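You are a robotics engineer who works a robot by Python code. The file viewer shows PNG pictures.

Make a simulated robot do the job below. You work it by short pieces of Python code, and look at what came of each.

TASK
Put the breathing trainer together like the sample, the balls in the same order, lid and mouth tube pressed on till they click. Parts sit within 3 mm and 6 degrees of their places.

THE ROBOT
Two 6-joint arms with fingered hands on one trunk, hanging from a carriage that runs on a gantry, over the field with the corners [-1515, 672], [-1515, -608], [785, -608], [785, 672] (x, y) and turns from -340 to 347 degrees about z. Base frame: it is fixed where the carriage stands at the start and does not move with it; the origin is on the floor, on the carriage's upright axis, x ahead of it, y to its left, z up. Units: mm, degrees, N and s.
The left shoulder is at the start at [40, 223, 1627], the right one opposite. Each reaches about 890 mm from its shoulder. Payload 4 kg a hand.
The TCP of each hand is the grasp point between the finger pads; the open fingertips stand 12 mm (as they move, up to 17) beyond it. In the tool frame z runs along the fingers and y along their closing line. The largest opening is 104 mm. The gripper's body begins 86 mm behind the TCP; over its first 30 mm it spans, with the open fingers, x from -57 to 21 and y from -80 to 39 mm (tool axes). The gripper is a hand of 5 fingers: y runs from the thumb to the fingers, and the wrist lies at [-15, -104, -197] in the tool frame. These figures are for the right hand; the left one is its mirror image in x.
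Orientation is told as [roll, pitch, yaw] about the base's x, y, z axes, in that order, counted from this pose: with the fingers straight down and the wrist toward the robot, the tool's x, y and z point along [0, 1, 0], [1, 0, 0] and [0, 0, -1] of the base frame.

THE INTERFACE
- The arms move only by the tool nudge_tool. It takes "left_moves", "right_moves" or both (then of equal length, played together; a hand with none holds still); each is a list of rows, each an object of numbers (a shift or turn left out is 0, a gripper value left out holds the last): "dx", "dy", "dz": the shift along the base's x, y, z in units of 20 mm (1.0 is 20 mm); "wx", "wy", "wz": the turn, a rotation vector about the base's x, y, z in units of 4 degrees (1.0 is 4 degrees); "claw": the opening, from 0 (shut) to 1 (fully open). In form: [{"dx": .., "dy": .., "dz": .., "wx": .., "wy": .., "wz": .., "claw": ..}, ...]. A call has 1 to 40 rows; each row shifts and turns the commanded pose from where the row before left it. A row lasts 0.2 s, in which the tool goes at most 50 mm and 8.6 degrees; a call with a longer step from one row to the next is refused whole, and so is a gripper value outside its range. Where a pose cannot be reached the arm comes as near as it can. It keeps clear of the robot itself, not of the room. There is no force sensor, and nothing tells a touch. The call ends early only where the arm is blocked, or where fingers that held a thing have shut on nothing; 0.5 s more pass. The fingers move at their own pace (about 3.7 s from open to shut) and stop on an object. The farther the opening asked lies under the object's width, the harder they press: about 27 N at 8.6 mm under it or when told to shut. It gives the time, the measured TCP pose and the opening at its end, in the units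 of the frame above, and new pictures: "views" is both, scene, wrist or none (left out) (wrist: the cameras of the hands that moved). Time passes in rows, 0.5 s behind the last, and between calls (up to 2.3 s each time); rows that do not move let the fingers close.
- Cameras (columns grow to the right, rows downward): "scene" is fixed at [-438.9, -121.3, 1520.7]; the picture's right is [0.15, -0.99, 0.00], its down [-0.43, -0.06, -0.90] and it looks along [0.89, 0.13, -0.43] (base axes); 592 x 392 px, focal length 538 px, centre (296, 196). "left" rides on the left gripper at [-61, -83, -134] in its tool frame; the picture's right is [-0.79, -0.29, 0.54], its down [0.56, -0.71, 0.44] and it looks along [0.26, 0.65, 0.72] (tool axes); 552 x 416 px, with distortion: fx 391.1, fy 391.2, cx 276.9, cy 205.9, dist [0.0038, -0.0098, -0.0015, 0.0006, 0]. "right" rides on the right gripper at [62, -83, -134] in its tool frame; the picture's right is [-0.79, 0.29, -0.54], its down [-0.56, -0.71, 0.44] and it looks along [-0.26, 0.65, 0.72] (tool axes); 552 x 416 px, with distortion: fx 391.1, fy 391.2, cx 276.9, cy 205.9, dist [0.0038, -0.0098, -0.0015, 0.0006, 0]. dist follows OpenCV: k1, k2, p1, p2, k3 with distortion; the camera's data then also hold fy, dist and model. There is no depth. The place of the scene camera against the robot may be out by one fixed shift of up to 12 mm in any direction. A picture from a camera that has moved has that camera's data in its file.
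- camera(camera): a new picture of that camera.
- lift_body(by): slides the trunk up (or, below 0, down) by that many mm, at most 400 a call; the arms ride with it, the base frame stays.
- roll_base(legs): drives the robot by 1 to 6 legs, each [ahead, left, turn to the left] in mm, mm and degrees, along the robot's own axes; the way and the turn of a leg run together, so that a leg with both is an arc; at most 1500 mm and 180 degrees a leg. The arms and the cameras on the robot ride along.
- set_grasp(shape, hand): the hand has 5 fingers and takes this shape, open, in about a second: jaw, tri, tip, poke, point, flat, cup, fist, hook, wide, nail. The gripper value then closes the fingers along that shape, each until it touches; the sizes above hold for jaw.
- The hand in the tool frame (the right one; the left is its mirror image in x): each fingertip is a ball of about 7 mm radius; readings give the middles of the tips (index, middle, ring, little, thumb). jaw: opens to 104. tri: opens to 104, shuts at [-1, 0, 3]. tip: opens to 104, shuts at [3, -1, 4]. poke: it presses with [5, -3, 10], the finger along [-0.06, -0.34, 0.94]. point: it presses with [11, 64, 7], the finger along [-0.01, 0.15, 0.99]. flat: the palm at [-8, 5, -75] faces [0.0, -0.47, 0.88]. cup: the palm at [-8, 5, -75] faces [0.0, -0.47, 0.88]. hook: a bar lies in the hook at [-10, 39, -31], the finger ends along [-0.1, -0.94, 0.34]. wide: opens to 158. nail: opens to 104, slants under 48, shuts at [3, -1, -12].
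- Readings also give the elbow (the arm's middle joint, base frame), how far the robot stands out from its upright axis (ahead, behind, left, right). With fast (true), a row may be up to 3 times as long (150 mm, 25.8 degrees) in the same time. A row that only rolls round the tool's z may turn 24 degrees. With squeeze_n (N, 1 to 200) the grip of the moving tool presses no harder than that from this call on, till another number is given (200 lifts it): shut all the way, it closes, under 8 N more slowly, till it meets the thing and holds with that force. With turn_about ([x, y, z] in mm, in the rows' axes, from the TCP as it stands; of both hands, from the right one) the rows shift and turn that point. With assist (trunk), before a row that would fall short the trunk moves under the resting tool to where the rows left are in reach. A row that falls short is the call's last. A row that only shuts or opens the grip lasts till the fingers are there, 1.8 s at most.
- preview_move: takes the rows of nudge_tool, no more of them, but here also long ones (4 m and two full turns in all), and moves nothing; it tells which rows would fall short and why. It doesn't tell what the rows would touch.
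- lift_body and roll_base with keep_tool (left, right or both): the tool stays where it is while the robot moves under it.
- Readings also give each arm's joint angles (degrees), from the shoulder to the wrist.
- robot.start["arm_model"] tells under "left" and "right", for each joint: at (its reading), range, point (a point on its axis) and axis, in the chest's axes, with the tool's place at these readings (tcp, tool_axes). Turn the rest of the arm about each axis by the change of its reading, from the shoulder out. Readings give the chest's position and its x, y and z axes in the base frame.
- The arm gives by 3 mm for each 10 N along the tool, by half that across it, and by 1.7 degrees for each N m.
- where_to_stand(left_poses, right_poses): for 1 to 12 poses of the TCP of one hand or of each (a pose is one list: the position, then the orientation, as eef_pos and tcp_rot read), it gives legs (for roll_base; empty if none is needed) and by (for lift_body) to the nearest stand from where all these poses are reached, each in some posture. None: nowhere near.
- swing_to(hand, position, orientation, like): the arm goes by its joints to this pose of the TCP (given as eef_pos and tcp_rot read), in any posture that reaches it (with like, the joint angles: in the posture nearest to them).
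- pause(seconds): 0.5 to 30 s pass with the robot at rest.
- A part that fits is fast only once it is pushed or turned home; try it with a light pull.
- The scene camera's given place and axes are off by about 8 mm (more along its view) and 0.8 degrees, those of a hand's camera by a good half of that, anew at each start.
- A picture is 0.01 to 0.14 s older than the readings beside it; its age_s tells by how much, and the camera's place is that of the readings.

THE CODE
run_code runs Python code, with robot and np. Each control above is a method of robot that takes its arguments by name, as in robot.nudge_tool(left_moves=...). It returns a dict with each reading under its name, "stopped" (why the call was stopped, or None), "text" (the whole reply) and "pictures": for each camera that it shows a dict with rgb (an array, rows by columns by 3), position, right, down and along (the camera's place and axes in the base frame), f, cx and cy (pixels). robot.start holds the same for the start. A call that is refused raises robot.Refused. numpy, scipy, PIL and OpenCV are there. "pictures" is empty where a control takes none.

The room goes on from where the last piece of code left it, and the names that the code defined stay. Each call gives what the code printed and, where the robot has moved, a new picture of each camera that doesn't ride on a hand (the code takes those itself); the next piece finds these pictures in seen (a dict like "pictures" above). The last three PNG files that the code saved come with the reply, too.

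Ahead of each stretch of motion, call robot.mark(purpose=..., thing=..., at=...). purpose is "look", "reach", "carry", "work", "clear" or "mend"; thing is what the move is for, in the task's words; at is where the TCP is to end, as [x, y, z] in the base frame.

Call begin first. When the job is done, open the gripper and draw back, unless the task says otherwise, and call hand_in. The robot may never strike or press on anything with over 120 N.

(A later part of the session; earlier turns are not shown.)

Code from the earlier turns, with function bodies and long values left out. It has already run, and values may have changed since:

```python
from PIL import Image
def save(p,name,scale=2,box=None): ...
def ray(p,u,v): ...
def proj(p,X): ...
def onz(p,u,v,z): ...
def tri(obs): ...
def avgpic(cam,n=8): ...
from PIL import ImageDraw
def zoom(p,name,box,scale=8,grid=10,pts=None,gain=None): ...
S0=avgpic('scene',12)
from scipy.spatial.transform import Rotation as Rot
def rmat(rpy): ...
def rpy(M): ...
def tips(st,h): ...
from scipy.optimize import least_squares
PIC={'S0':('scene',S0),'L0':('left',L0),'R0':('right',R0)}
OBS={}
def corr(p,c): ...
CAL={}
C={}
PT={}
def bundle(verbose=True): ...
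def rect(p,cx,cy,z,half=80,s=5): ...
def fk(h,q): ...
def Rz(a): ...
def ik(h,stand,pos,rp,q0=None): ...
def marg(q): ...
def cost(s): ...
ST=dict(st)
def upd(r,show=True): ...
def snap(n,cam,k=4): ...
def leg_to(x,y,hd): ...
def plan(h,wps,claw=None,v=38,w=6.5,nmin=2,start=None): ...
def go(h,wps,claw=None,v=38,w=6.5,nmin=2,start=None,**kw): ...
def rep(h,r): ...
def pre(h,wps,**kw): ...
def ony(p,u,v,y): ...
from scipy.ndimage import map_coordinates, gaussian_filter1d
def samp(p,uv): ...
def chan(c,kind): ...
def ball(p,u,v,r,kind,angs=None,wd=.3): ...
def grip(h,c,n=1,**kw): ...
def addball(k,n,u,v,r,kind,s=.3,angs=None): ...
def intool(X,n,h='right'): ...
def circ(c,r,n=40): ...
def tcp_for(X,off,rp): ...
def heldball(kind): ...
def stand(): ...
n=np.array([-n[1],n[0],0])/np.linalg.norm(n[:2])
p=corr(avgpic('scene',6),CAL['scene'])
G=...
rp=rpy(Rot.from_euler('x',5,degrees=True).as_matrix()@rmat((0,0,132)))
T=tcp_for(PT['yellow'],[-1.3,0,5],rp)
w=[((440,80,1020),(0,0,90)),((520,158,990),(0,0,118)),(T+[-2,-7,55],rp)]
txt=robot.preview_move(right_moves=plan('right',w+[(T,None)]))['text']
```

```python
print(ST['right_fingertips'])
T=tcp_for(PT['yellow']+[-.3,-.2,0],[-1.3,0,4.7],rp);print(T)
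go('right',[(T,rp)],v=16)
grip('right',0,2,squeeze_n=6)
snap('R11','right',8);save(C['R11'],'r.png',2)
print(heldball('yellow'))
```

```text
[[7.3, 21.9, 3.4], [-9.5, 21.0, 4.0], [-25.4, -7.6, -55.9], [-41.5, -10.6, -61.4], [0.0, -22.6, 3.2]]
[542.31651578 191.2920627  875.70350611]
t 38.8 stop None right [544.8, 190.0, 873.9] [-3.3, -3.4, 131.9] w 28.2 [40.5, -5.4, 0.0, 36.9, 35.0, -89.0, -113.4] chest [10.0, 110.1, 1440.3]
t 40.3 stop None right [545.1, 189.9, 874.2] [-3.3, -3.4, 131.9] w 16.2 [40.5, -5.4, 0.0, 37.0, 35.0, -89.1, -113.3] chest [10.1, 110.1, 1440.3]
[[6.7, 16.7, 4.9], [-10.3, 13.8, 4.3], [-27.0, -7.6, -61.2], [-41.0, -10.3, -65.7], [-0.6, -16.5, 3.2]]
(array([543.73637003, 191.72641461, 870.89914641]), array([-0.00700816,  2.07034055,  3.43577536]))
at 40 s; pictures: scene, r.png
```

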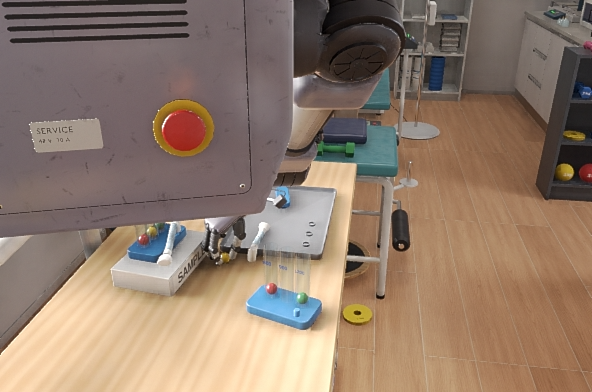

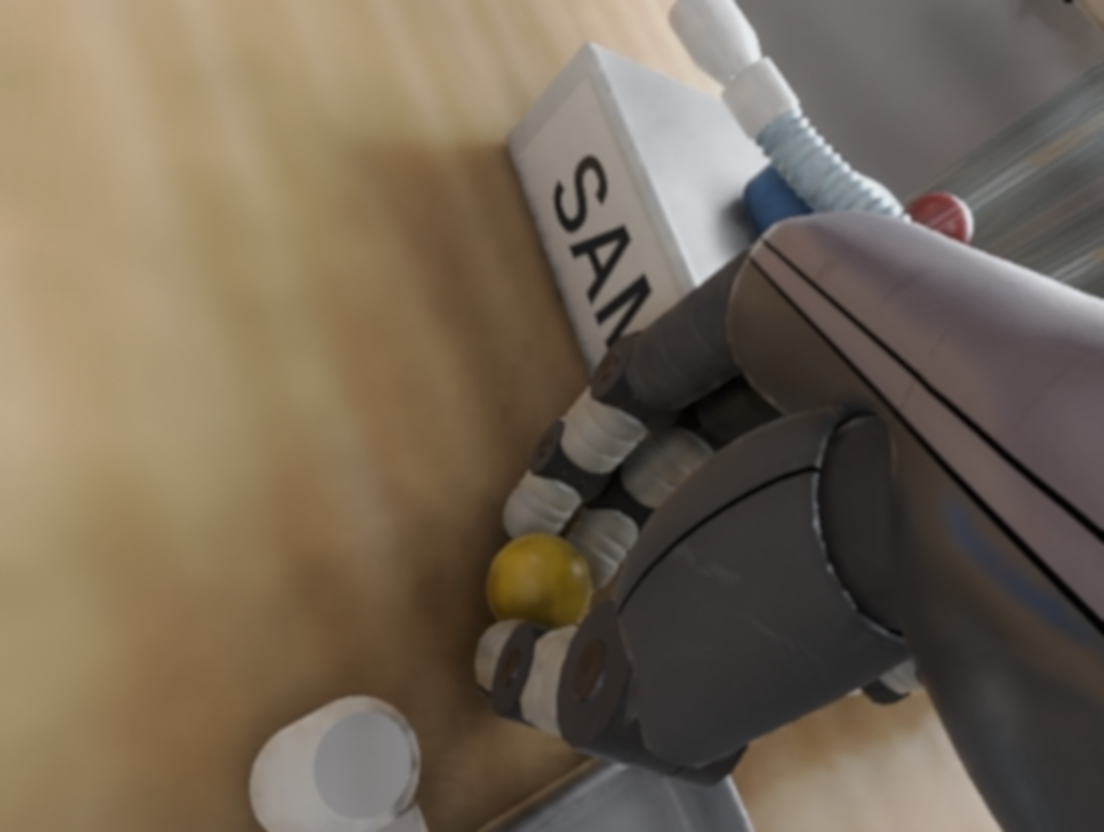

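```python
off=np.array([-1,.3,3])
T=tcp_for(np.r_[PT['t2'][:2],1005.5-off[2]],off,(0,0,85));print(T)
robot.mark(purpose='carry',thing='yellow ball',at=list(map(float,T)))
go('right',[((540,181,930),(-2,-2,128)),((495,115,1005),(0,0,108)),(T+[12,12,17],(0,0,87)),(T,(0,0,85))],v=34)
print(heldball('yellow'),PT['t2'])
snap('R12','right',8);p=corr(avgpic('scene',3),CAL['scene'])
M=np.vstack([circ(PT[k],14.3) for k in('t1','t2','t3')])
zoom(C['R12'],'a.png',(0,0,552,416),2,grid=0,pts=proj(C['R12'],M))
zoom(p,'b.png',(235,215,335,335),9,grid=0,pts=proj(C['S0'],M))
```

```text
[ 405.05388396   25.16069583 1005.5       ]
t 43.1 stop None right [404.6, 25.0, 1004.8] [-0.2, -0.2, 85.1] w 17.8 [-11.6, 15.0, 0.0, 131.2, 45.9, -93.5, -45.7] chest [10.1, 110.1, 1440.3]
(array([ 404.56912514,   25.37368634, 1003.57298303]), array([0.06696835, 0.36539805, 1.22807365])) [406.07622538  25.3723985  989.03177864]
at 43 s; pictures: scene, a.png, b.png
```

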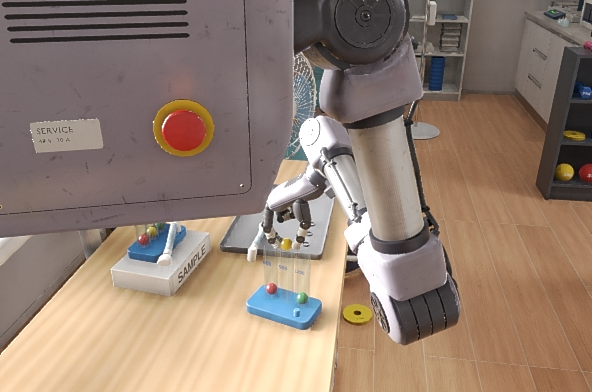

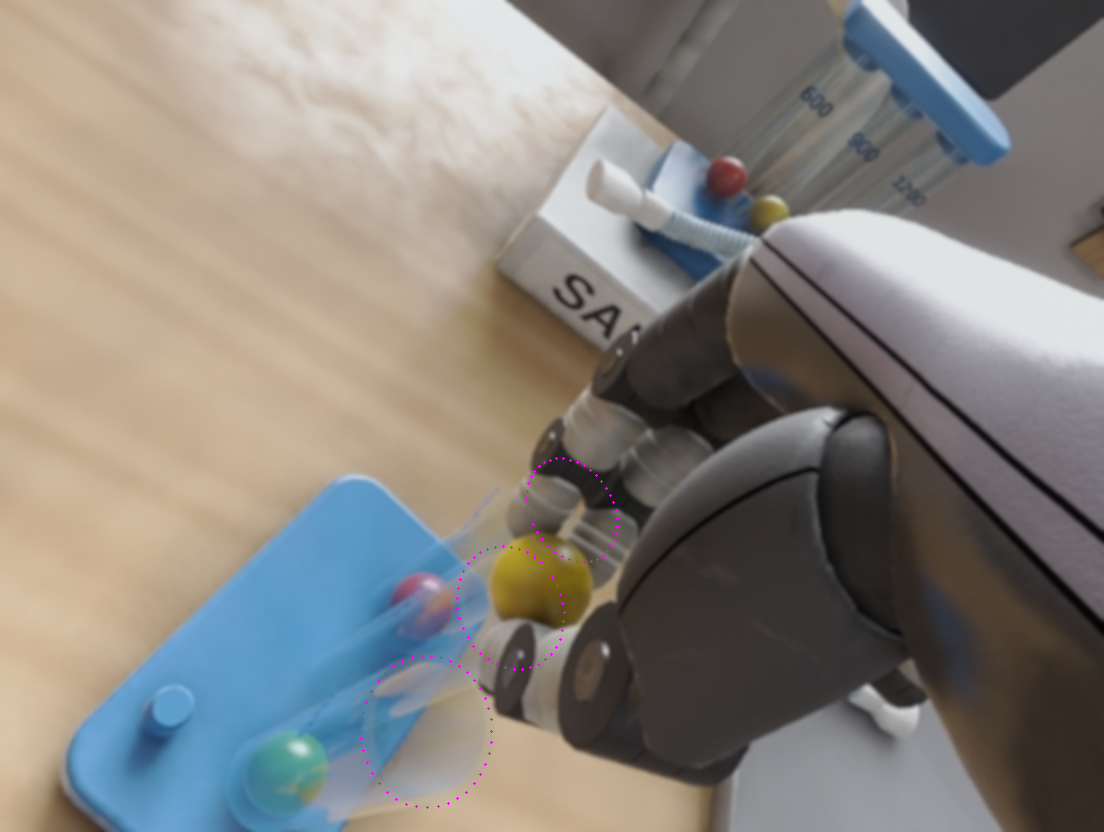

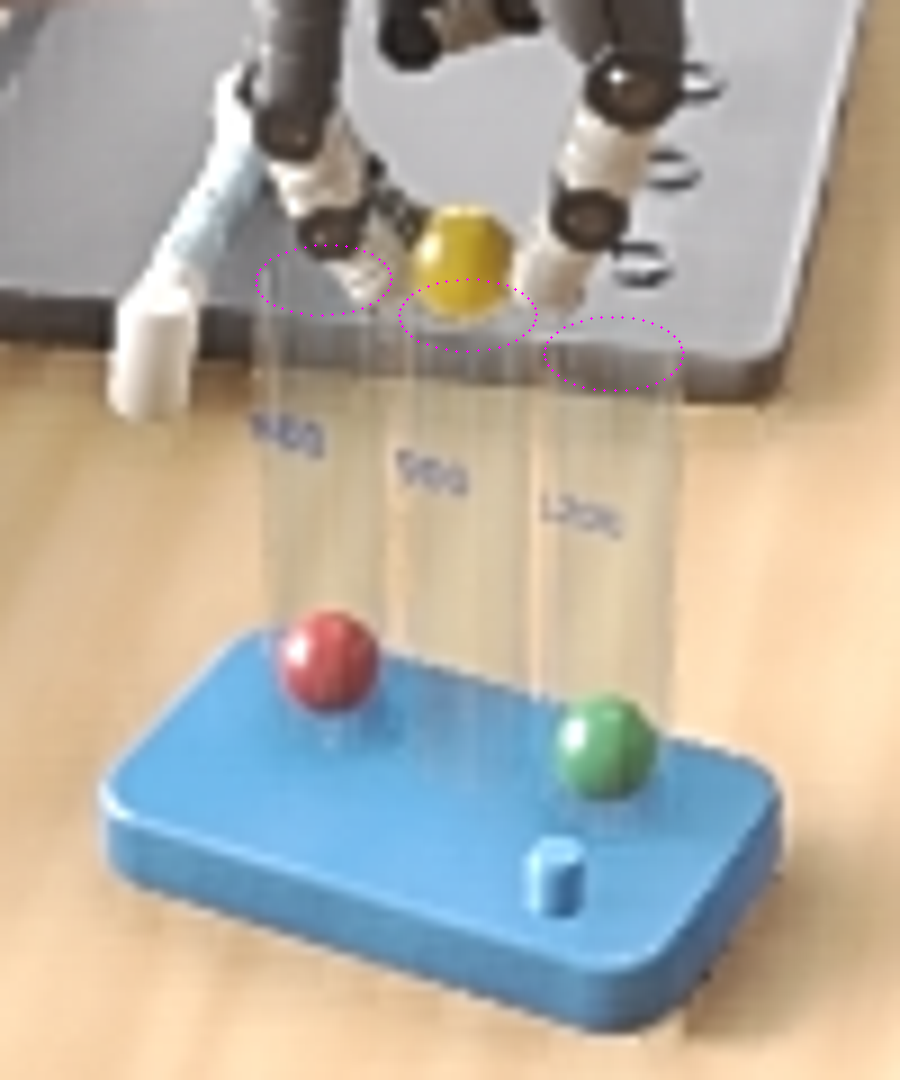

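```python
robot.mark(purpose='clear',thing='yellow ball',at=list(map(float,T)))
grip('right',0.34)
snap('R13','right',8)
zoom(C['R9'],'a.png',(245,0,495,160),6)
zoom(C['R10'],'b.png',(460,20,552,160),8)
zoom(C['R13'],'c.png',(280,0,520,160),6)
```

```text
t 44.8 stop None right [404.9, 25.1, 1004.9] [-0.2, -0.2, 85.2] w 35.6 [-11.6, 14.9, 0.0, 131.2, 45.9, -93.6, -45.7] chest [10.1, 110.1, 1440.3]
[[7.5, 25.0, 3.7], [-10.2, 24.8, 3.1], [-26.5, -7.5, -56.6], [-41.6, -9.4, -61.3], [-0.8, -25.7, 3.0]]
at 45 s; pictures: scene, a.png, b.png, c.png
```

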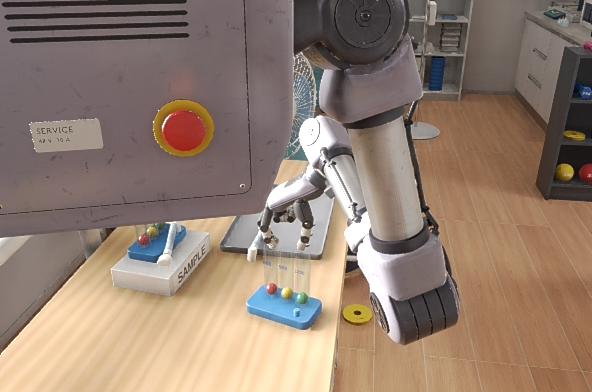

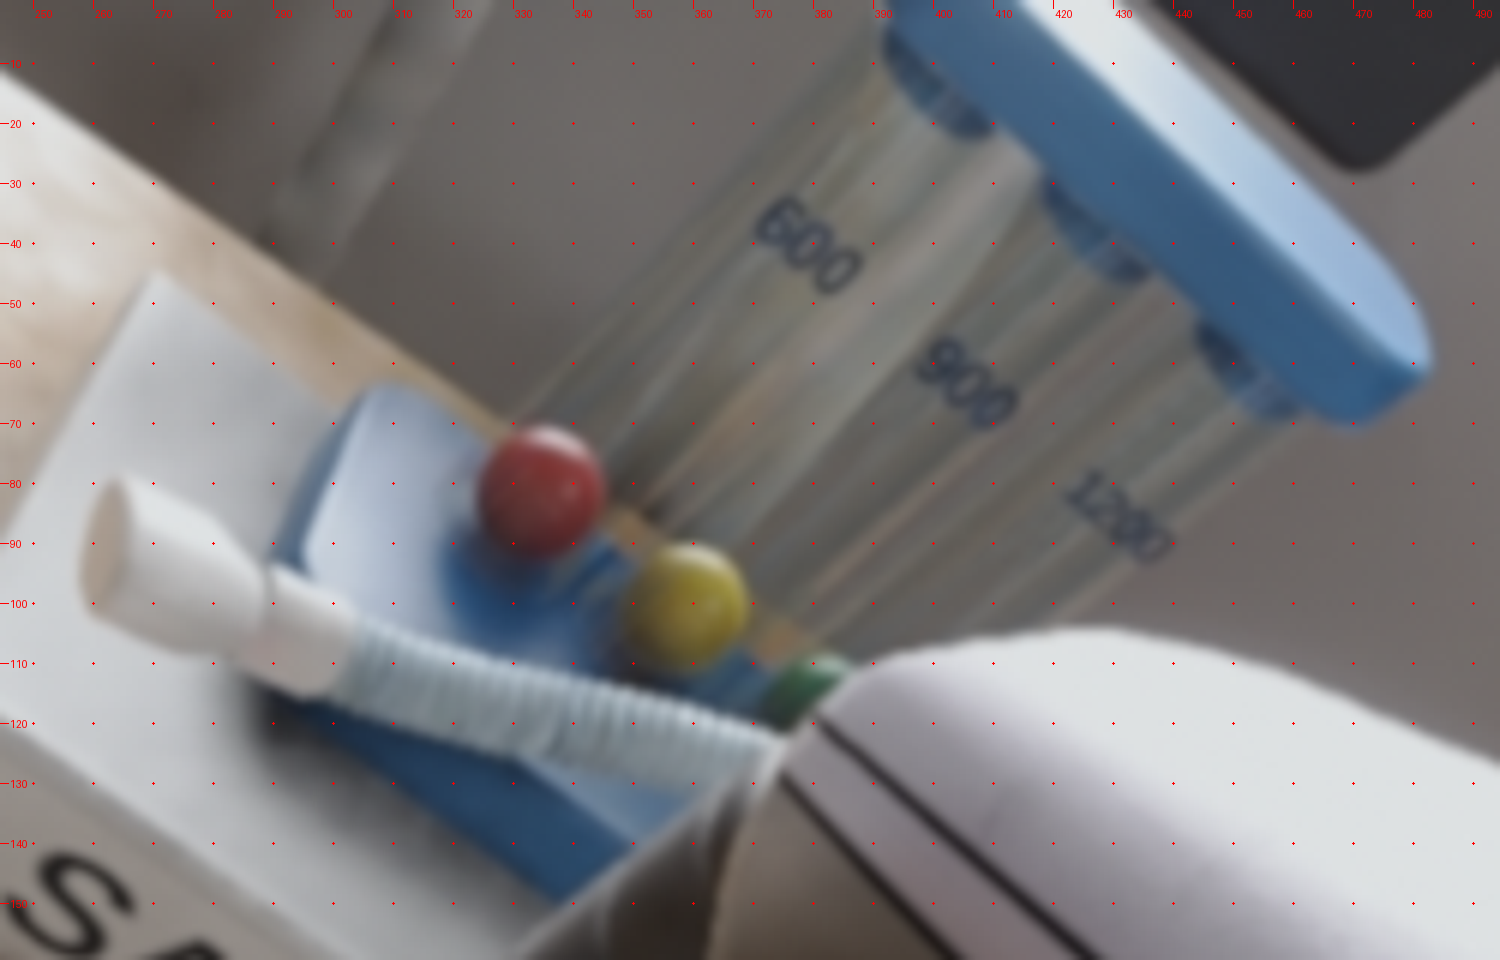

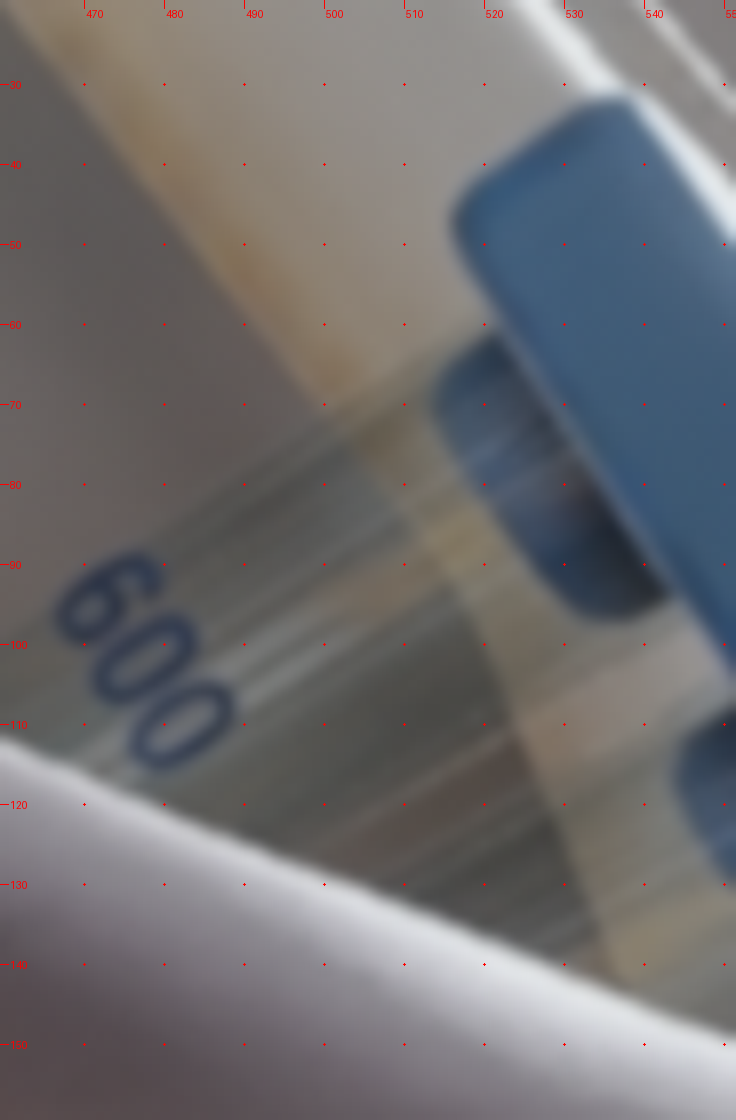

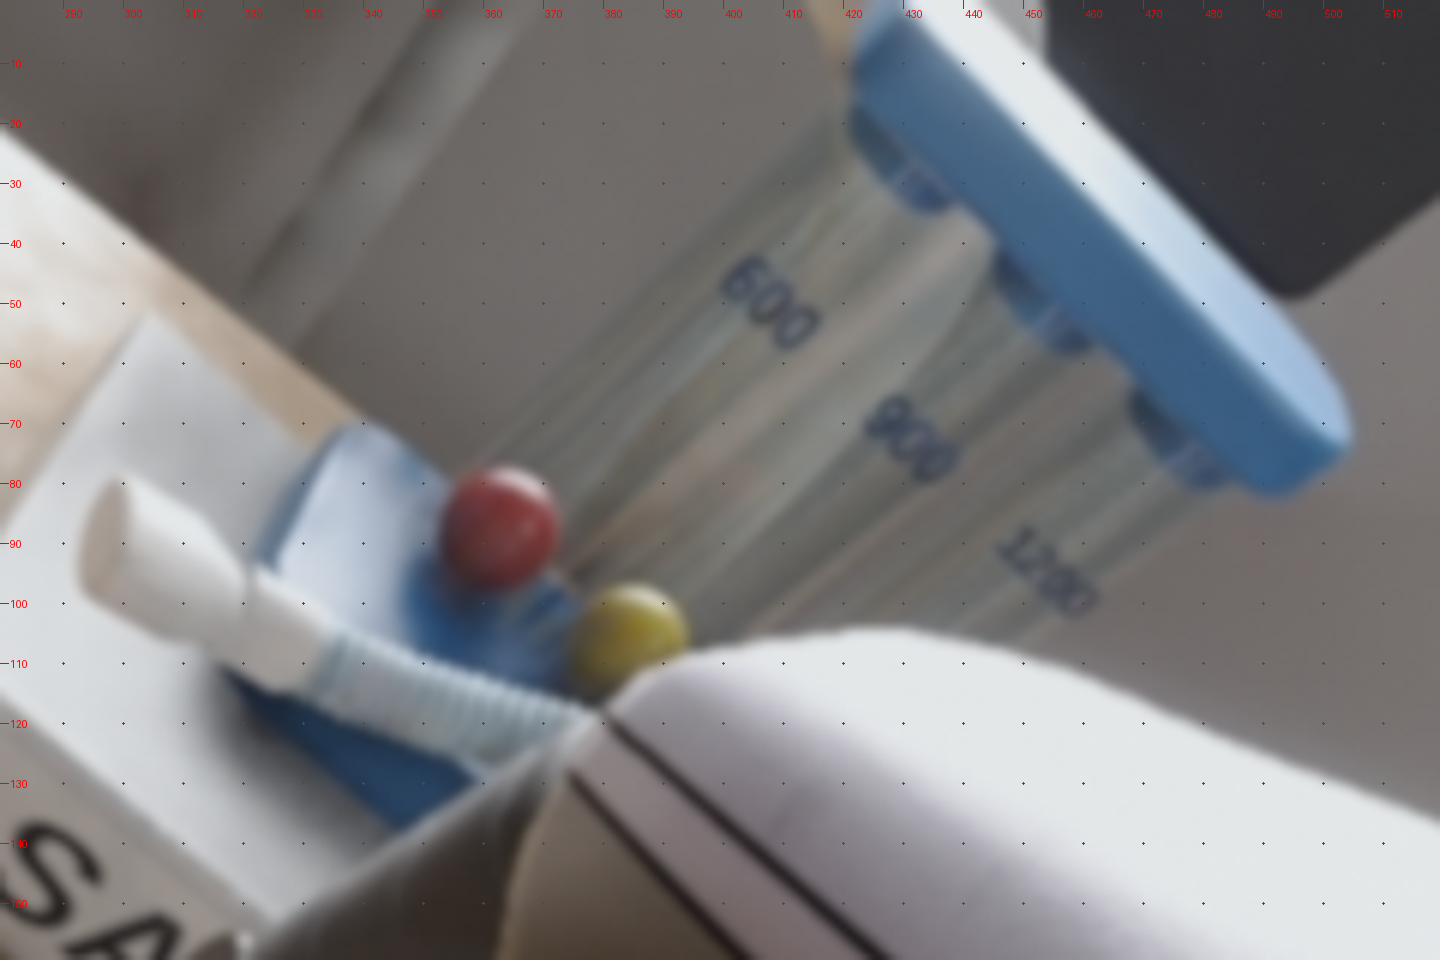

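```python
sp=(490,-165,44,1520)
print('pick')
for z in (1050,878): print(ik('right',sp,(863,112,z),(0,0,102)))
for z in (1120,1000,876): print(ik('left',sp,(670,133,z),(0,0,-88),[20,-5,0,70,-40,-95,100]))
print('lid place')
for s in [(-90,-45,44,1520),(-100,-20,44,1520),(-100,20,35,1520)]:
    for z in (1060,995): print(s,ik('right',s,(406,25,z),(0,0,-17.5)))
print('tube place')
for s in [(-150,-10,0,1520),(-150,-50,5,1520),(-150,30,-5,1520)]:
    print(s,ik('left',s,(352,110,900),(0,0,2.5)),ik('left',s,(352,110,940),(0,0,2.5)))
    for z in (917,950): print('   ',ik('right',s,tcp_for((357,0,z),(11,64,0),(0,0,50)),(0,0,50)))
print(robot.where_to_stand(left_poses=[[352,110,900,0,0,2.5],[352,110,940,0,0,2.5]],right_poses=[list(map(float,tcp_for((357,0,z),(11,64,0),(0,0,50))))+[0,0,50] for z in (917,950)])['text'])
print(robot.where_to_stand(left_poses=[[670,133,z,0,0,-88] for z in (876,1050)],right_poses=[[863,112,z,0,0,102] for z in (878,1050)])['text'])
```

```text
pick
(array([  7., -23.,   0., 102.,   9., -89., -58.]), 0.0, array([ 632., -153., 1209.]))
(array([  9., -14.,  -0.,  69.,  19., -60., -65.]), 0.0, array([ 675., -178., 1196.]))
(array([  11.,  -27.,   -0.,  111.,    8., -144.,  244.]), 0.0, array([ 534.,  -27., 1224.]))
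(array([   6.,  -20.,    0.,   95.,   11., -124.,  239.]), 0.0, array([ 492.,  -17., 1202.]))
(array([   9.,  -14.,    0.,   68.,   15., -101.,  233.]), 0.0, array([ 484.,   21., 1196.]))
lid place
(-90, -45, 44, 1520) (array([ -4., -14.,  -0., 108., -45., -82.,  56.]), 0.0, array([  41., -114., 1184.]))
(-90, -45, 44, 1520) (array([ -6., -11.,  -0.,  97., -44., -74.,  65.]), 0.0, array([  43., -132., 1181.]))
(-100, -20, 44, 1520) (array([ -6.,  -9.,  -0., 110., -40., -84.,  56.]), 0.0, array([  44., -116., 1179.]))
(-100, -20, 44, 1520) (array([ -8.,  -7.,  -0., 100., -40., -74.,  64.]), 0.0, array([  42., -132., 1178.]))
(-100, 20, 35, 1520) (array([ -4., -14.,  -0., 108., -41., -78.,  48.]), 0.0, array([  19.,  -69., 1184.]))
(-100, 20, 35, 1520) (array([ -6., -11.,   0.,  98., -41., -69.,  56.]), 0.0, array([  18.,  -88., 1181.]))
tube place
(-150, -10, 0, 1520) (array([  5., -18.,   0.,  68., -28., -38.,  15.]), 0.0, array([ -50.,  105., 1198.])) (array([  4., -21.,  -0.,  78., -26., -46.,   9.]), 0.0, array([ -59.,   92., 1201.]))
    (array([  8., -19.,   0.,  77.,  11., -61., -55.]), 0.0, array([ -36., -123., 1201.]))
    (array([  7., -20.,  -0.,  83.,   9., -67., -54.]), 0.0, array([ -42., -114., 1203.]))
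(-150, -50, 5, 1520) (array([  8., -18.,   0.,  67., -23., -38.,   7.]), 0.0, array([ -47.,   78., 1199.])) (array([  6., -20.,  -0.,  76., -21., -46.,   3.]), 0.0, array([ -56.,   66., 1201.]))
    (array([  6., -20.,  -0.,  78.,   8., -58., -50.]), 0.0, array([ -37., -148., 1201.]))
    (array([  5., -21.,  -0.,  85.,   6., -64., -49.]), 0.0, array([ -43., -139., 1203.]))
(-150, 30, -5, 1520) (array([  4., -19.,  -0.,  69., -34., -38.,  23.]), 0.0, array([ -50.,  132., 1197.])) (array([  2., -21.,  -0.,  78., -32., -45.,  16.]), 0.0, array([ -60.,  119., 1201.]))
    (array([ 10., -18.,   0.,  74.,  14., -63., -59.]), 0.0, array([ -33., -100., 1202.]))
    (array([  9., -19.,   0.,  81.,  12., -69., -58.]), 0.0, array([ -39.,  -90., 1204.]))
legs: [[0.0, -75.0, 0.0], [0.0, 0.0, -30.0]]
by: 100.0
legs: [[525.0, -300.0, 0.0], [0.0, 0.0, 15.0]]
by: 100.0
at 45 s; pictures: scene
```

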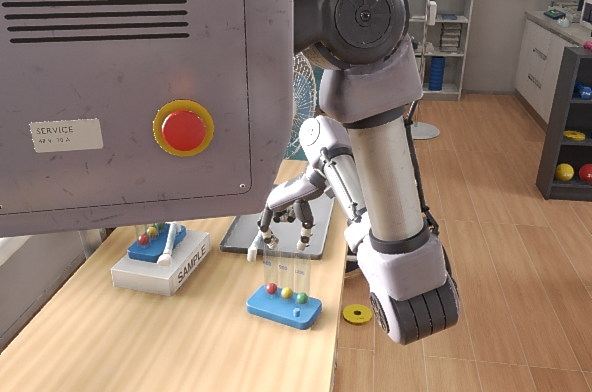

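```python
sp=(430,-128,44,1520)
for z in (1050,878): print(ik('right',sp,(863,112,z),(0,0,102)))
robot.mark(purpose='reach',thing='lid',at=[863,112,879])
upd(robot.lift_body(by=80))
w=[((420,385,1150),(0,0,-62))]
txt=robot.preview_move(left_moves=plan('left',w))['text'];print(txt)
if txt.startswith('every'):
    go('left',w)
    save(snap('L3','left',8),'l.png',2)
save(snap('R14','right',8),'r.png',2)
```

```text
(array([ 10., -10.,   0., 102.,  21., -91., -54.]), 0.0, array([ 636., -158., 1191.]))
(array([ 12.,  -6.,  -0.,  68.,  28., -62., -67.]), 0.0, array([ 661., -165., 1191.]))
t 46.4 stopped None chest [9.6, 110.1, 1521.0] [8.9, 112.3, 19.9]
left [414.6, 583.7, 1181.5] [0.1, 0.0, 20.0] 104.0 [18.3, 7.7, 0.0, 110.5, 7.2, -91.8, 2.7]
right [404.6, 26.2, 1082.9] [-0.2, -0.2, 85.0] 35.8 [-11.5, 14.9, 0.0, 131.0, 45.9, -93.5, -45.9]
left hand would fall short: row 16 (row 16: joint 5 at its end (1 is at the shoulder); short by 5.0 mm and 2.0 degrees; another posture of the arm reaches the last pose; with assist the robot looks for a place from which the rows are in reach)
left fingertips at the last pose, as now bent (base frame): [[439.0, 329.0, 1148.0], [458.0, 338.0, 1147.0], [476.0, 347.0, 1151.0], [495.0, 362.0, 1169.0], [393.0, 437.0, 1149.0]]
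at 46 s; pictures: scene, r.png
```

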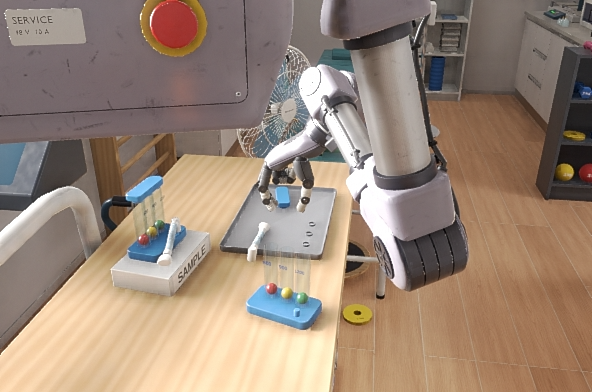

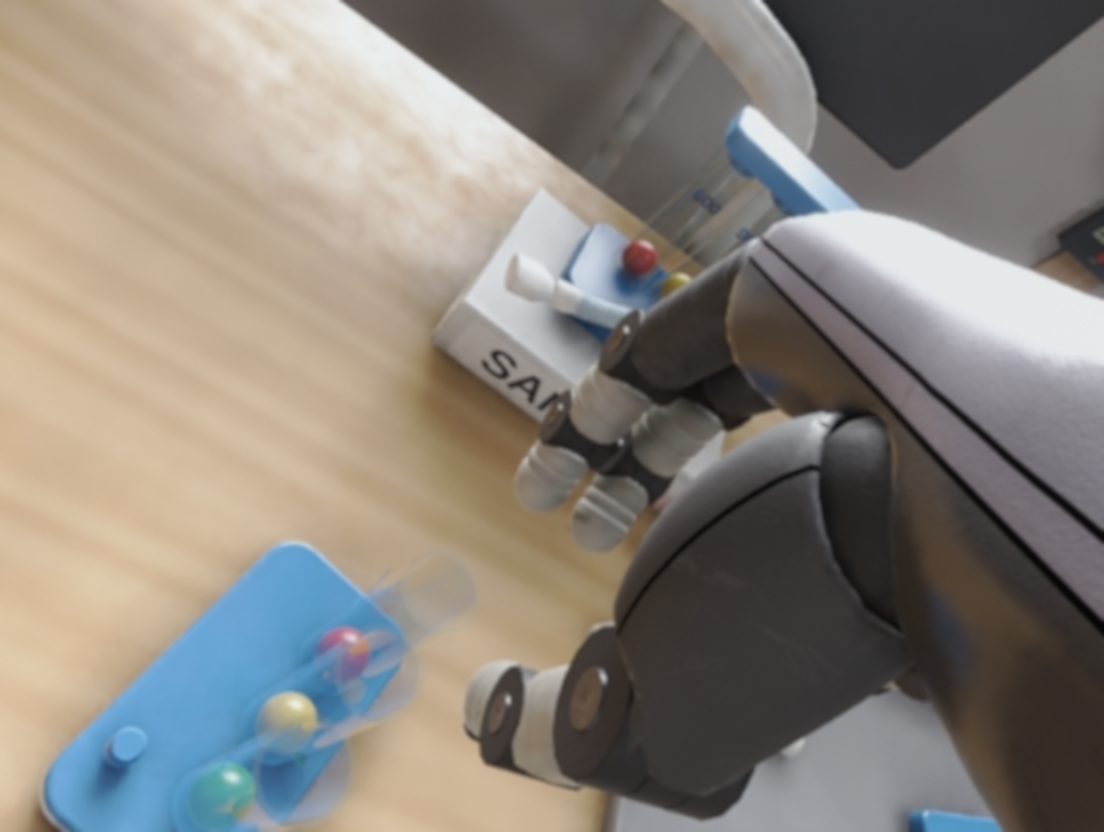

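```python
w=[((395,500,1180),(0,-5,-10)),((405,375,1150),(0,-16,-62))]
txt=robot.preview_move(left_moves=plan('left',w))['text'];print(txt)
if txt.startswith('every'):
    robot.mark(purpose='reach',thing='mouth tube',at=[405,375,1150])
    go('left',w,claw=.4)
    save(snap('L3','left',8),'l.png',2)
    print(ST['left_elbow'],leg_to(430,-128,44))
```

```text
every row is in reach
left fingertips at the last pose, as now bent (base frame): [[423.0, 320.0, 1163.0], [442.0, 329.0, 1163.0], [460.0, 339.0, 1167.0], [477.0, 358.0, 1183.0], [379.0, 424.0, 1132.0]]
t 50.0 stop None left [404.4, 374.0, 1150.6] [0.1, -15.9, -62.2] w 41.5 [14.8, 2.2, 0.0, 111.2, 57.1, -104.7, -55.8] chest [9.6, 110.1, 1521.0]
[75.5, 385.2, 1193.1] [232.14171640061844, -427.7721012343685, 24.026683193691337]
at 50 s; pictures: scene, l.png
```

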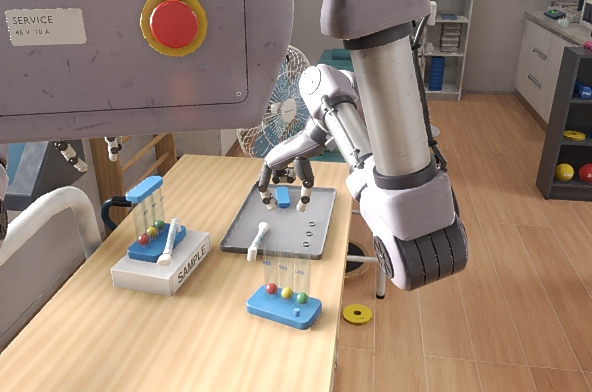

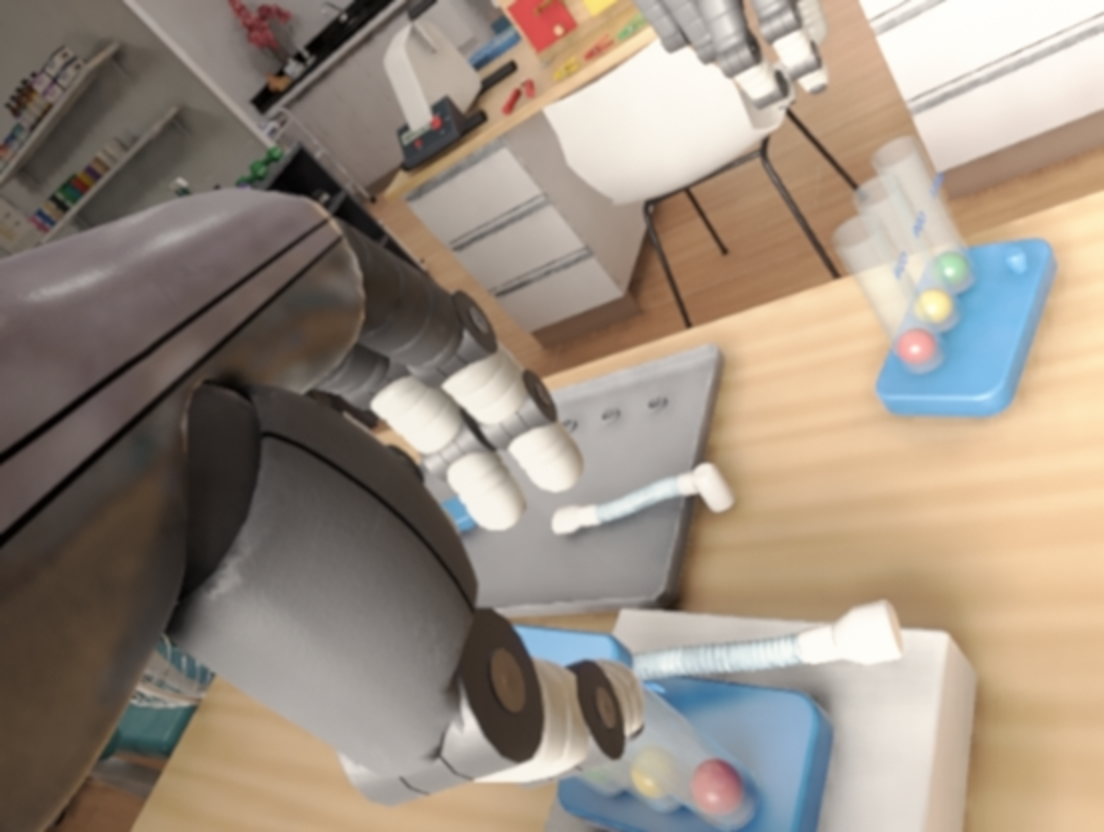

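```python
snap('S14','scene',10);PIC.pop('S14')
robot.mark(purpose='reach',thing='lid',at=[863,112,879])
upd(robot.roll_base(legs=[leg_to(430,-128,44)]))
save(snap('L4','left',8),'l.png',2);save(snap('R15','right',8),'r.png',2)
```

```text
t 52.7 stopped None chest [434.9, -129.5, 1520.8] [433.4, -129.2, 44.1]
left [688.4, 273.5, 1150.9] [0.0, -15.9, -37.9] 41.5 [14.8, 2.1, 0.0, 111.1, 57.1, -104.7, -55.7]
right [829.9, -45.9, 1086.3] [-0.2, -0.1, 109.4] 35.8 [-11.5, 15.1, 0.0, 131.1, 46.1, -93.6, -45.7]
at 53 s; pictures: scene, l.png, r.png
```

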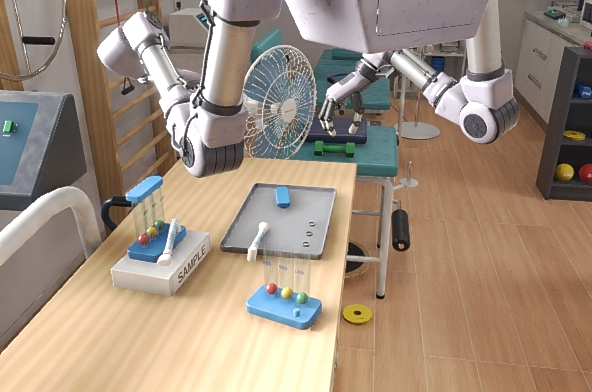

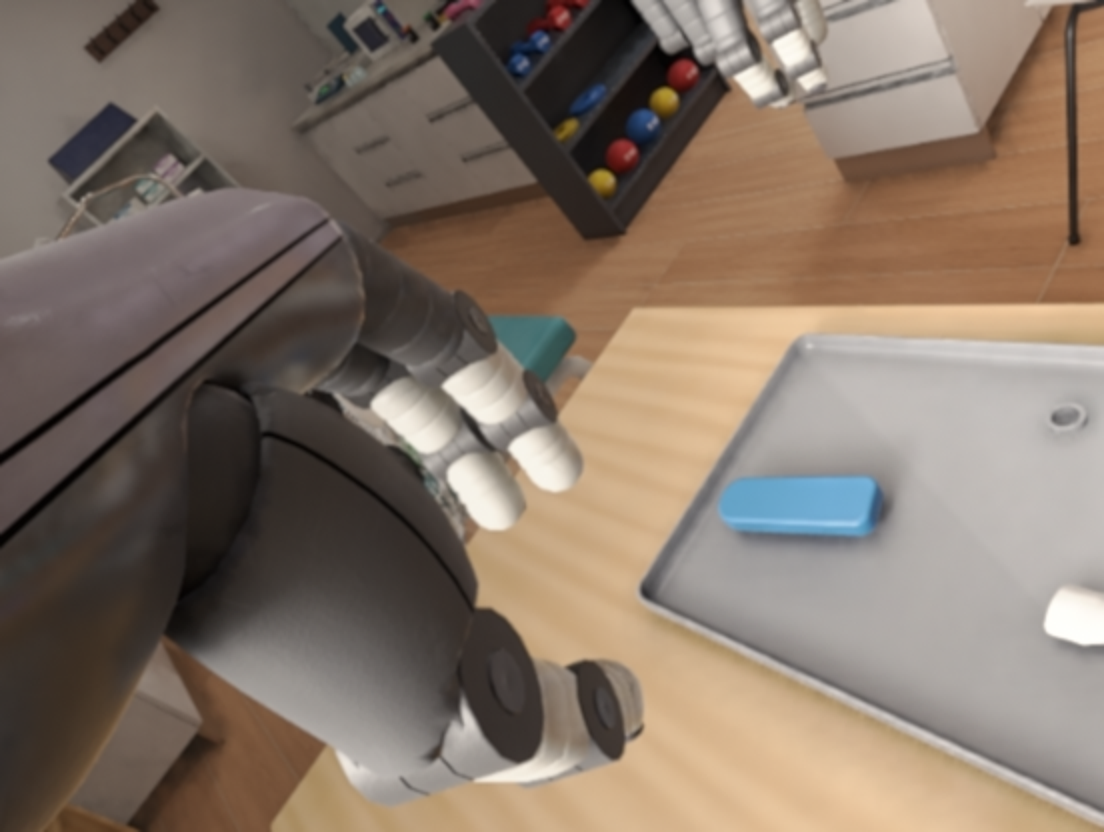

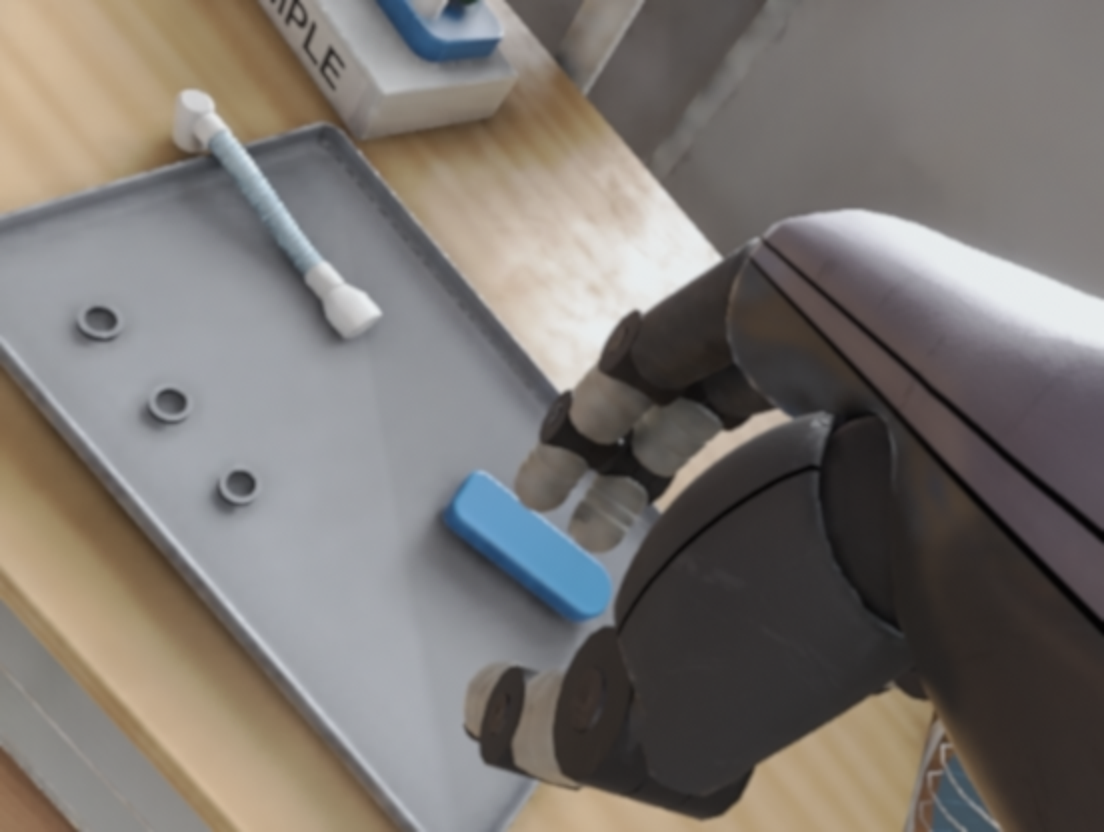

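```python
def tiles(items,name,half=16,sc=8,cols=5):
    ims=[]
    for n,X,lab in items:
        uv=proj(C[n],X)[0] if len(X)==3 else np.array(X)
        u,v=np.round(uv).astype(int)
        a=np.pad(C[n]['rgb'],((half,half),(half,half),(0,0)))[v:v+2*half,u:u+2*half]
        im=Image.fromarray(np.clip(a,0,255).astype(np.uint8)).resize((2*half*sc,)*2,Image.BICUBIC);d=ImageDraw.Draw(im)
        X_,Y_=(uv[0]-u+half+.5)*sc,(uv[1]-v+half+.5)*sc
        d.line([X_-4,Y_,X_+4,Y_],fill=(255,0,255));d.line([X_,Y_-4,X_,Y_+4],fill=(255,0,255))
        d.text((2,2),f'{n} {lab} {uv[0]:.1f},{uv[1]:.1f}',fill=(255,0,0));ims.append(im)
    W=2*half*sc;o=Image.new('RGB',(W*cols,W*((len(ims)+cols-1)//cols)))
    for i,im in enumerate(ims): o.paste(im,(W*(i%cols),W*(i//cols)))
    o.save(name)
from scipy.spatial import ConvexHull
def edge_find(p,uv,nrm,rng=4,minc=12):
    t=np.arange(-rng-2,rng+2.01,.1);out=[];ok=[]
    H,W=p['rgb'].shape[:2]
    for a,n in zip(uv,nrm):
        c=samp(p,a+t[:,None]*n)
        g=np.linalg.norm(gaussian_filter1d(c,7,axis=0,order=1,mode='nearest'),axis=1)*10
        i=np.argmax(g[20:-20])+20
        out.append(a+t[i]*n);ok.append(g[i]>minc/3 and 20<i<len(t)-21 and 2<a[0]<W-3 and 2<a[1]<H-3)
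    return np.array(out),np.array(ok)
def ringobs(k,n,r=6.6,rng=2.0,s=.5):
    X=PT[k];p=C[n];c=proj(p,X)[0];uv=proj(p,circ(X,r,36));nr=uv-c;nr/=np.linalg.norm(nr,axis=1)[:,None]
    best=max(((samp(p,uv+[dx,dy]+.9*nr).mean()-samp(p,uv+[dx,dy]-.9*nr).mean(),dx,dy) for dx in np.arange(-5,5,.2) for dy in np.arange(-5,5,.2)))
    OBS[k][n]=(c[0]+best[1],c[1]+best[2],s);print(k,n,np.round(best,1))
for k in('ring1','ring2','ring3'): ringobs(k,'R15')
ringobs('ring1','L4');ringobs('ring2','L3',s=.8);ringobs('ring3','L3',s=.8)
C['S14']=corr(C['S14']|{k:S0[k] for k in('position','right','down','along')},CAL['scene'])
addball('inred','L3',458.5,174.3,11,'red',.5);addball('inred','R14',172,326,12.5,'red',.7);addball('inred','S14',271.1,288,5.5,'red',.4);OBS['inred']['S0']=OBS['inred'].pop('S14')
addball('inyel','L3',467,152.5,9.5,'yellow',.6);addball('inyel','R14',143,361,15,'yellow',.7);addball('inyel','S14',287,293,5.5,'yellow',.4);OBS['inyel']['S0']=OBS['inyel'].pop('S14')
addball('sred','L3',358.5,393,13,'red',.6);addball('sred','R9',334.5,81.5,11,'red',.5);addball('sred','R13',363,87.5,10,'red',.5);addball('sred','S0',143,238.7,5.5,'red',.4)
for n in('R11','R12'): PIC.pop(n)
bundle(False)
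tiles([(n,PT['porttop'],'port') for n in('S0','R7','R13','R14','L3')]+[(n,PT['boxn'],'boxn') for n in('R8','R9','R10','R14','L3')]+[(n,PT['boxc'],'boxc') for n in('L3','R15')]+[('L3',PT[k],k) for k in('t1','t2','t3')],'a.png')
```

```text
ring1 R15 [59.1  4.2  1.4]
ring2 R15 [55.5  4.2  1.8]
ring3 R15 [52.9  4.4  2.4]
ring1 L4 [39.3 -1.  -1.6]
ring2 L3 [22.5  0.  -1.2]
ring3 L3 [22.7  0.  -0.8]
inred L3 [457.758 172.922   0.02 ] 0.08 d 537.1
inred R14 [170.842 326.738   0.031] 0.13 d 349.6
inred S14 [271.072 288.197   0.01 ] 0.09 d 1086.2
inyel L3 [466.175 152.397   0.019] 0.09 d 586.4
inyel R14 [143.094 360.497   0.032] 0.14 d 348.7
inyel S14 [286.731 292.761   0.01 ] 0.06 d 1105.8
sred L3 [357.946 392.661   0.028] 0.08 d 387.9
sred R9 [334.34   82.259   0.025] 0.13 d 447.8
sred R13 [362.343  88.428   0.023] 0.15 d 482.0
sred S0 [143.088 239.274   0.009] 0.15 d 1179.0
cost 29.13068669898781 outliers []
scene [-8.38  5.58 -8.66 -0.13  0.29  0.15] [3.02 3.52 1.93 0.18 0.16 0.12]
left [-1.02  0.34 -1.62 -0.16  0.05 -0.49] [1.11 1.1  1.24 0.17 0.16 0.16]
right [ 2.4  -2.8  -3.22 -0.04  0.05  0.4 ] [0.72 0.76 0.93 0.14 0.13 0.13]
at 53 s; pictures: a.png
```

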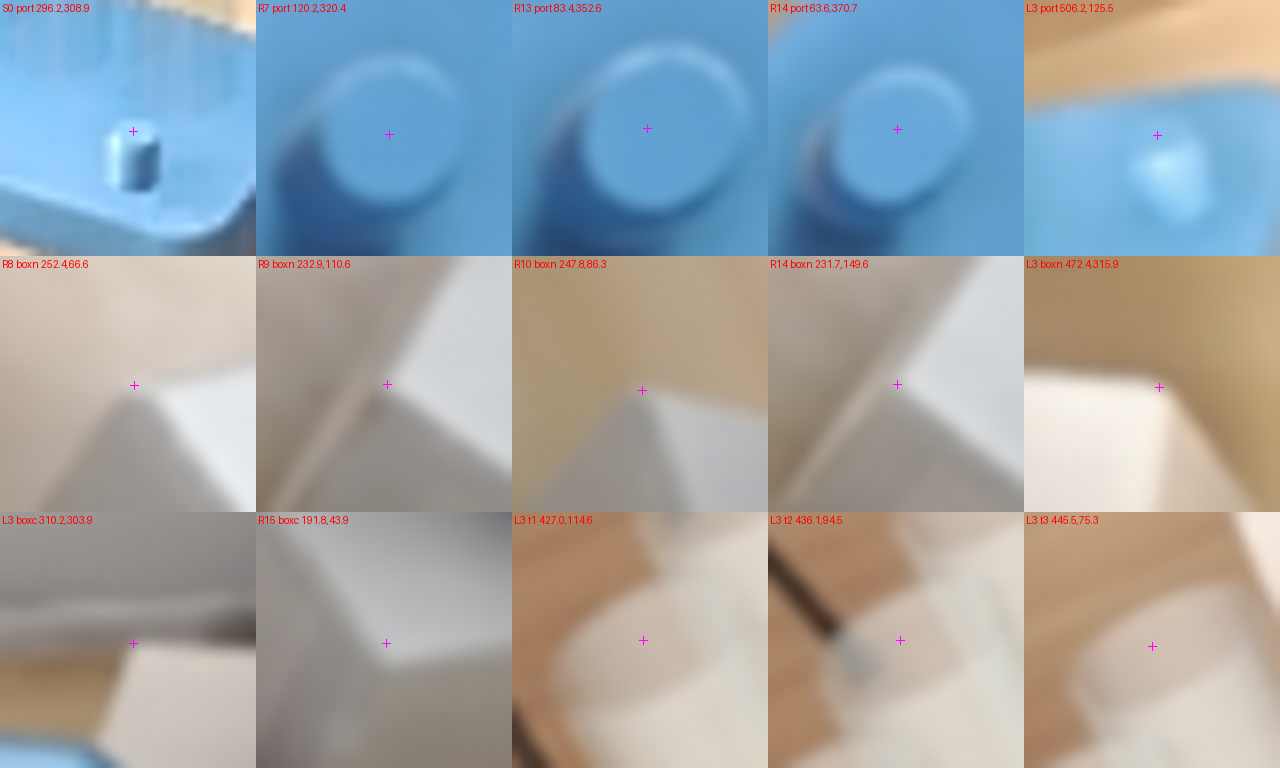

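```python
OBS['porttop'].update(R7=(120.6,320.0,.5),R13=(85.7,352.5,.5),R14=(64.2,371.4,.5),L3=(506.7,127.2,.8))
OBS['boxn'].update(R8=(253.7,67,1),R9=(233,110.6,1),R10=(247.8,86,1),R14=(232,149.6,1),L3=(473.5,315.3,1))
OBS['boxc'].update(L3=(309.7,303.6,1),R15=(191.5,46,1))
OBS['t1']['L3']=(427.2,115.8,.7);OBS['t2']['L3']=(436.8,95,.8);OBS['t3']['L3']=(446.2,75.3,.7)
bundle()
def rrect(L,W,r1,r2,ins=0,n=8):
    # outline, long axis x; radius r1 at -x end, r2 at +x end
    P=[]
    for sx,sy,r,a0 in[(1,1,r2,0),(-1,1,r1,90),(-1,-1,r1,180),(1,-1,r2,270)]:
        a=np.radians(a0+np.linspace(0,90,n));P.append(np.stack([sx*(L/2-r)+(r-ins)*np.cos(a),sy*(W/2-r)+(r-ins)*np.sin(a)],1))
    return np.vstack(P)
def slab(L,W,H,r1,r2,b=2.):
    out=[]
    for ins,z in[(b,0),(.3*b,-.3*b),(0,-b),(0,-H+b),(.3*b,-H+.3*b),(b,-H)]:
        o=rrect(L,W,r1,r2,ins);out.append(np.c_[o,np.full(len(o),z)])
    return np.vstack(out)
def place(P,pose): return P@Rot.from_euler('xyz',pose[3:6],degrees=True).as_matrix().T+pose[:3]
def hull(p,X):
    uv=proj(p,X);return uv,ConvexHull(uv)
def isblue(c): return (c[...,2]-c[...,0])/(c.sum(-1)+1e-6)
def hull_edges(p,X,rng=4,step=2.,mask=None,nonblue=.06):
    uv,h=hull(p,X);V=uv[h.vertices];V2=np.roll(V,-1,0);ln=np.linalg.norm(V2-V,axis=1);s=np.r_[0,np.cumsum(ln)]
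    t=np.arange(0,s[-1],step);i=np.searchsorted(s,t,'right')-1;d=(V2-V)[i]/ln[i,None];Q=V[i]+d*(t-s[i])[:,None];N=np.c_[d[:,1],-d[:,0]]
    E,ok=edge_find(p,Q,N,rng)
    ok&=(isblue(samp(p,E-2.5*N))>.1)&(isblue(samp(p,E+2.5*N))<nonblue)&(samp(p,E+2.5*N).mean(-1)>70)
    if mask is not None: ok&=mask(E,samp(p,E+3*N))
    return E[ok]
def hull_res(p,X,E):
    uv,h=hull(p,X);return (E@h.equations[:,:2].T+h.equations[:,2]).max(1)
def fit(model,x0,views,prior=None,its=(6,3,2),shift=.7,masks={}):
    x=np.r_[x0,np.zeros(2*len(views))].astype(float);k=len(x0)
    def cam(n,x):
        i=views.index(n);q=dict(C[n]);q['cx']+=x[k+2*i];q['cy']+=x[k+2*i+1];return q
    for rng in its:
        E={n:hull_edges(cam(n,x),model(x[:k]),rng,mask=masks.get(n)) for n in views}
        def res(x):
            X=model(x[:k]);r=[hull_res(cam(n,x),X,E[n])/.6 for n in views]+[x[k:]/shift]
            if prior is not None: r.append((x[:k]-x0)/np.array(prior))
            return np.concatenate(r)
        s=least_squares(res,x,loss='soft_l1',x_scale=1.);x=s.x
    sd=np.sqrt(np.diag(np.linalg.pinv(s.jac.T@s.jac)))
    print('x',x[:k].round(2),'\nsd',sd[:k].round(2),'\nshift',x[k:].round(1),{n:(len(E[n]),round(float(np.median(np.abs(hull_res(cam(n,x),model(x[:k]),E[n])))),2)) for n in views})
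    return x[:k],E
lidm=lambda x:place(slab(*x[6:11]),x[:6])
xl,E=fit(lidm,np.array([864,112,881,0,0,12,106,35,12,6,14.]),['S0','L0','R1','R3','R4','L4','R15'],prior=[9,9,9,.1,.1,9,9,9,2,4,4])
```

```text
cost 34.58713180721566 outliers []
scene [-8.74  8.05 -8.48 -0.02  0.31  0.19] [2.78 3.21 1.86 0.17 0.15 0.12]
left [-1.24  0.56 -1.45 -0.14  0.07 -0.53] [1.05 1.06 1.09 0.16 0.16 0.14]
right [ 2.3  -2.69 -3.68  0.01  0.08  0.4 ] [0.64 0.67 0.78 0.12 0.11 0.12]
green [743.1  -5.4 874.6] [0.5 0.3 0.8]
ring1 [738.1  16.4 866.8] [0.5 0.4 0.8]
ring2 [688.1  17.7 866.7] [0.5 0.4 0.8]
ring3 [637.6  18.5 866.7] [0.5 0.4 0.8]
yellow [542.8 192.8 871.6] [0.5 0.5 0.8]
sgreen [553.9 338.2 939. ] [0.8 0.8 1. ]
syellow [520.6 343.  939. ] [0.7 0.8 1. ]
selbow [557.1 301.9 953.4] [0.8 0.7 1.1]
boxc [590.9 237.2 904.6] [0.7 0.6 0.8]
trayNL [583.2 209.8 877.4] [2.1 1.5 2.7]
trayFL [935.1 203.  877.4] [6.  2.4 2.8]
trayFR [930.3 -29.3 877.4] [6.2 1.9 2.8]
trayNR [579.8 -20.8 877.4] [1.2 1.1 2.7]
lidNL [812.2 116.3 880.6] [6.3 2.1 5.2]
lidNR [812.7  86.8 885.2] [5.9 2.3 4.9]
red [504.5 134.8 871.6] [0.5 0.5 0.8]
held6 [ 470.7  -17.3 1023.9] [1.1 0.7 1.5]
boxn [401.  264.2 904.6] [0.6 0.7 0.8]
t1 [415.7  59.  988.4] [0.6 0.7 0.8]
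t2 [405.7  26.3 988.4] [0.7 0.8 0.8]
t3 [395.   -6.2 988.4] [0.6 0.6 0.8]
porttop [356.6   0.8 890.4] [0.5 0.5 1.1]
inred [416.3  59.7 890. ] [0.6 0.6 1. ]
inyel [405.5  26.6 890.3] [0.7 0.6 1.1]
sred [488.1 348.7 936.7] [0.8 0.7 0.9]
x [859.1  111.54 884.41   0.08  -0.32  12.78 105.86  35.8   12.27   8.68  17.76] 
sd [0.58 0.34 0.58 0.14 0.18 0.07 0.48 0.15 0.29 0.3  0.6 ] 
shift [-0.3 -1.9 -0.1  0.7  0.2  0.1  0.7  0.2 -0.2 -0.1  0.1  1.3  0.4  0.5] {'S0': (24, 0.33), 'L0': (94, 0.25), 'R1': (59, 0.23), 'R3': (109, 0.13), 'R4': (56, 0.23), 'L4': (98, 0.2), 'R15': (65, 0.27)}
at 53 s; pictures: none, as the robot has not moved
```

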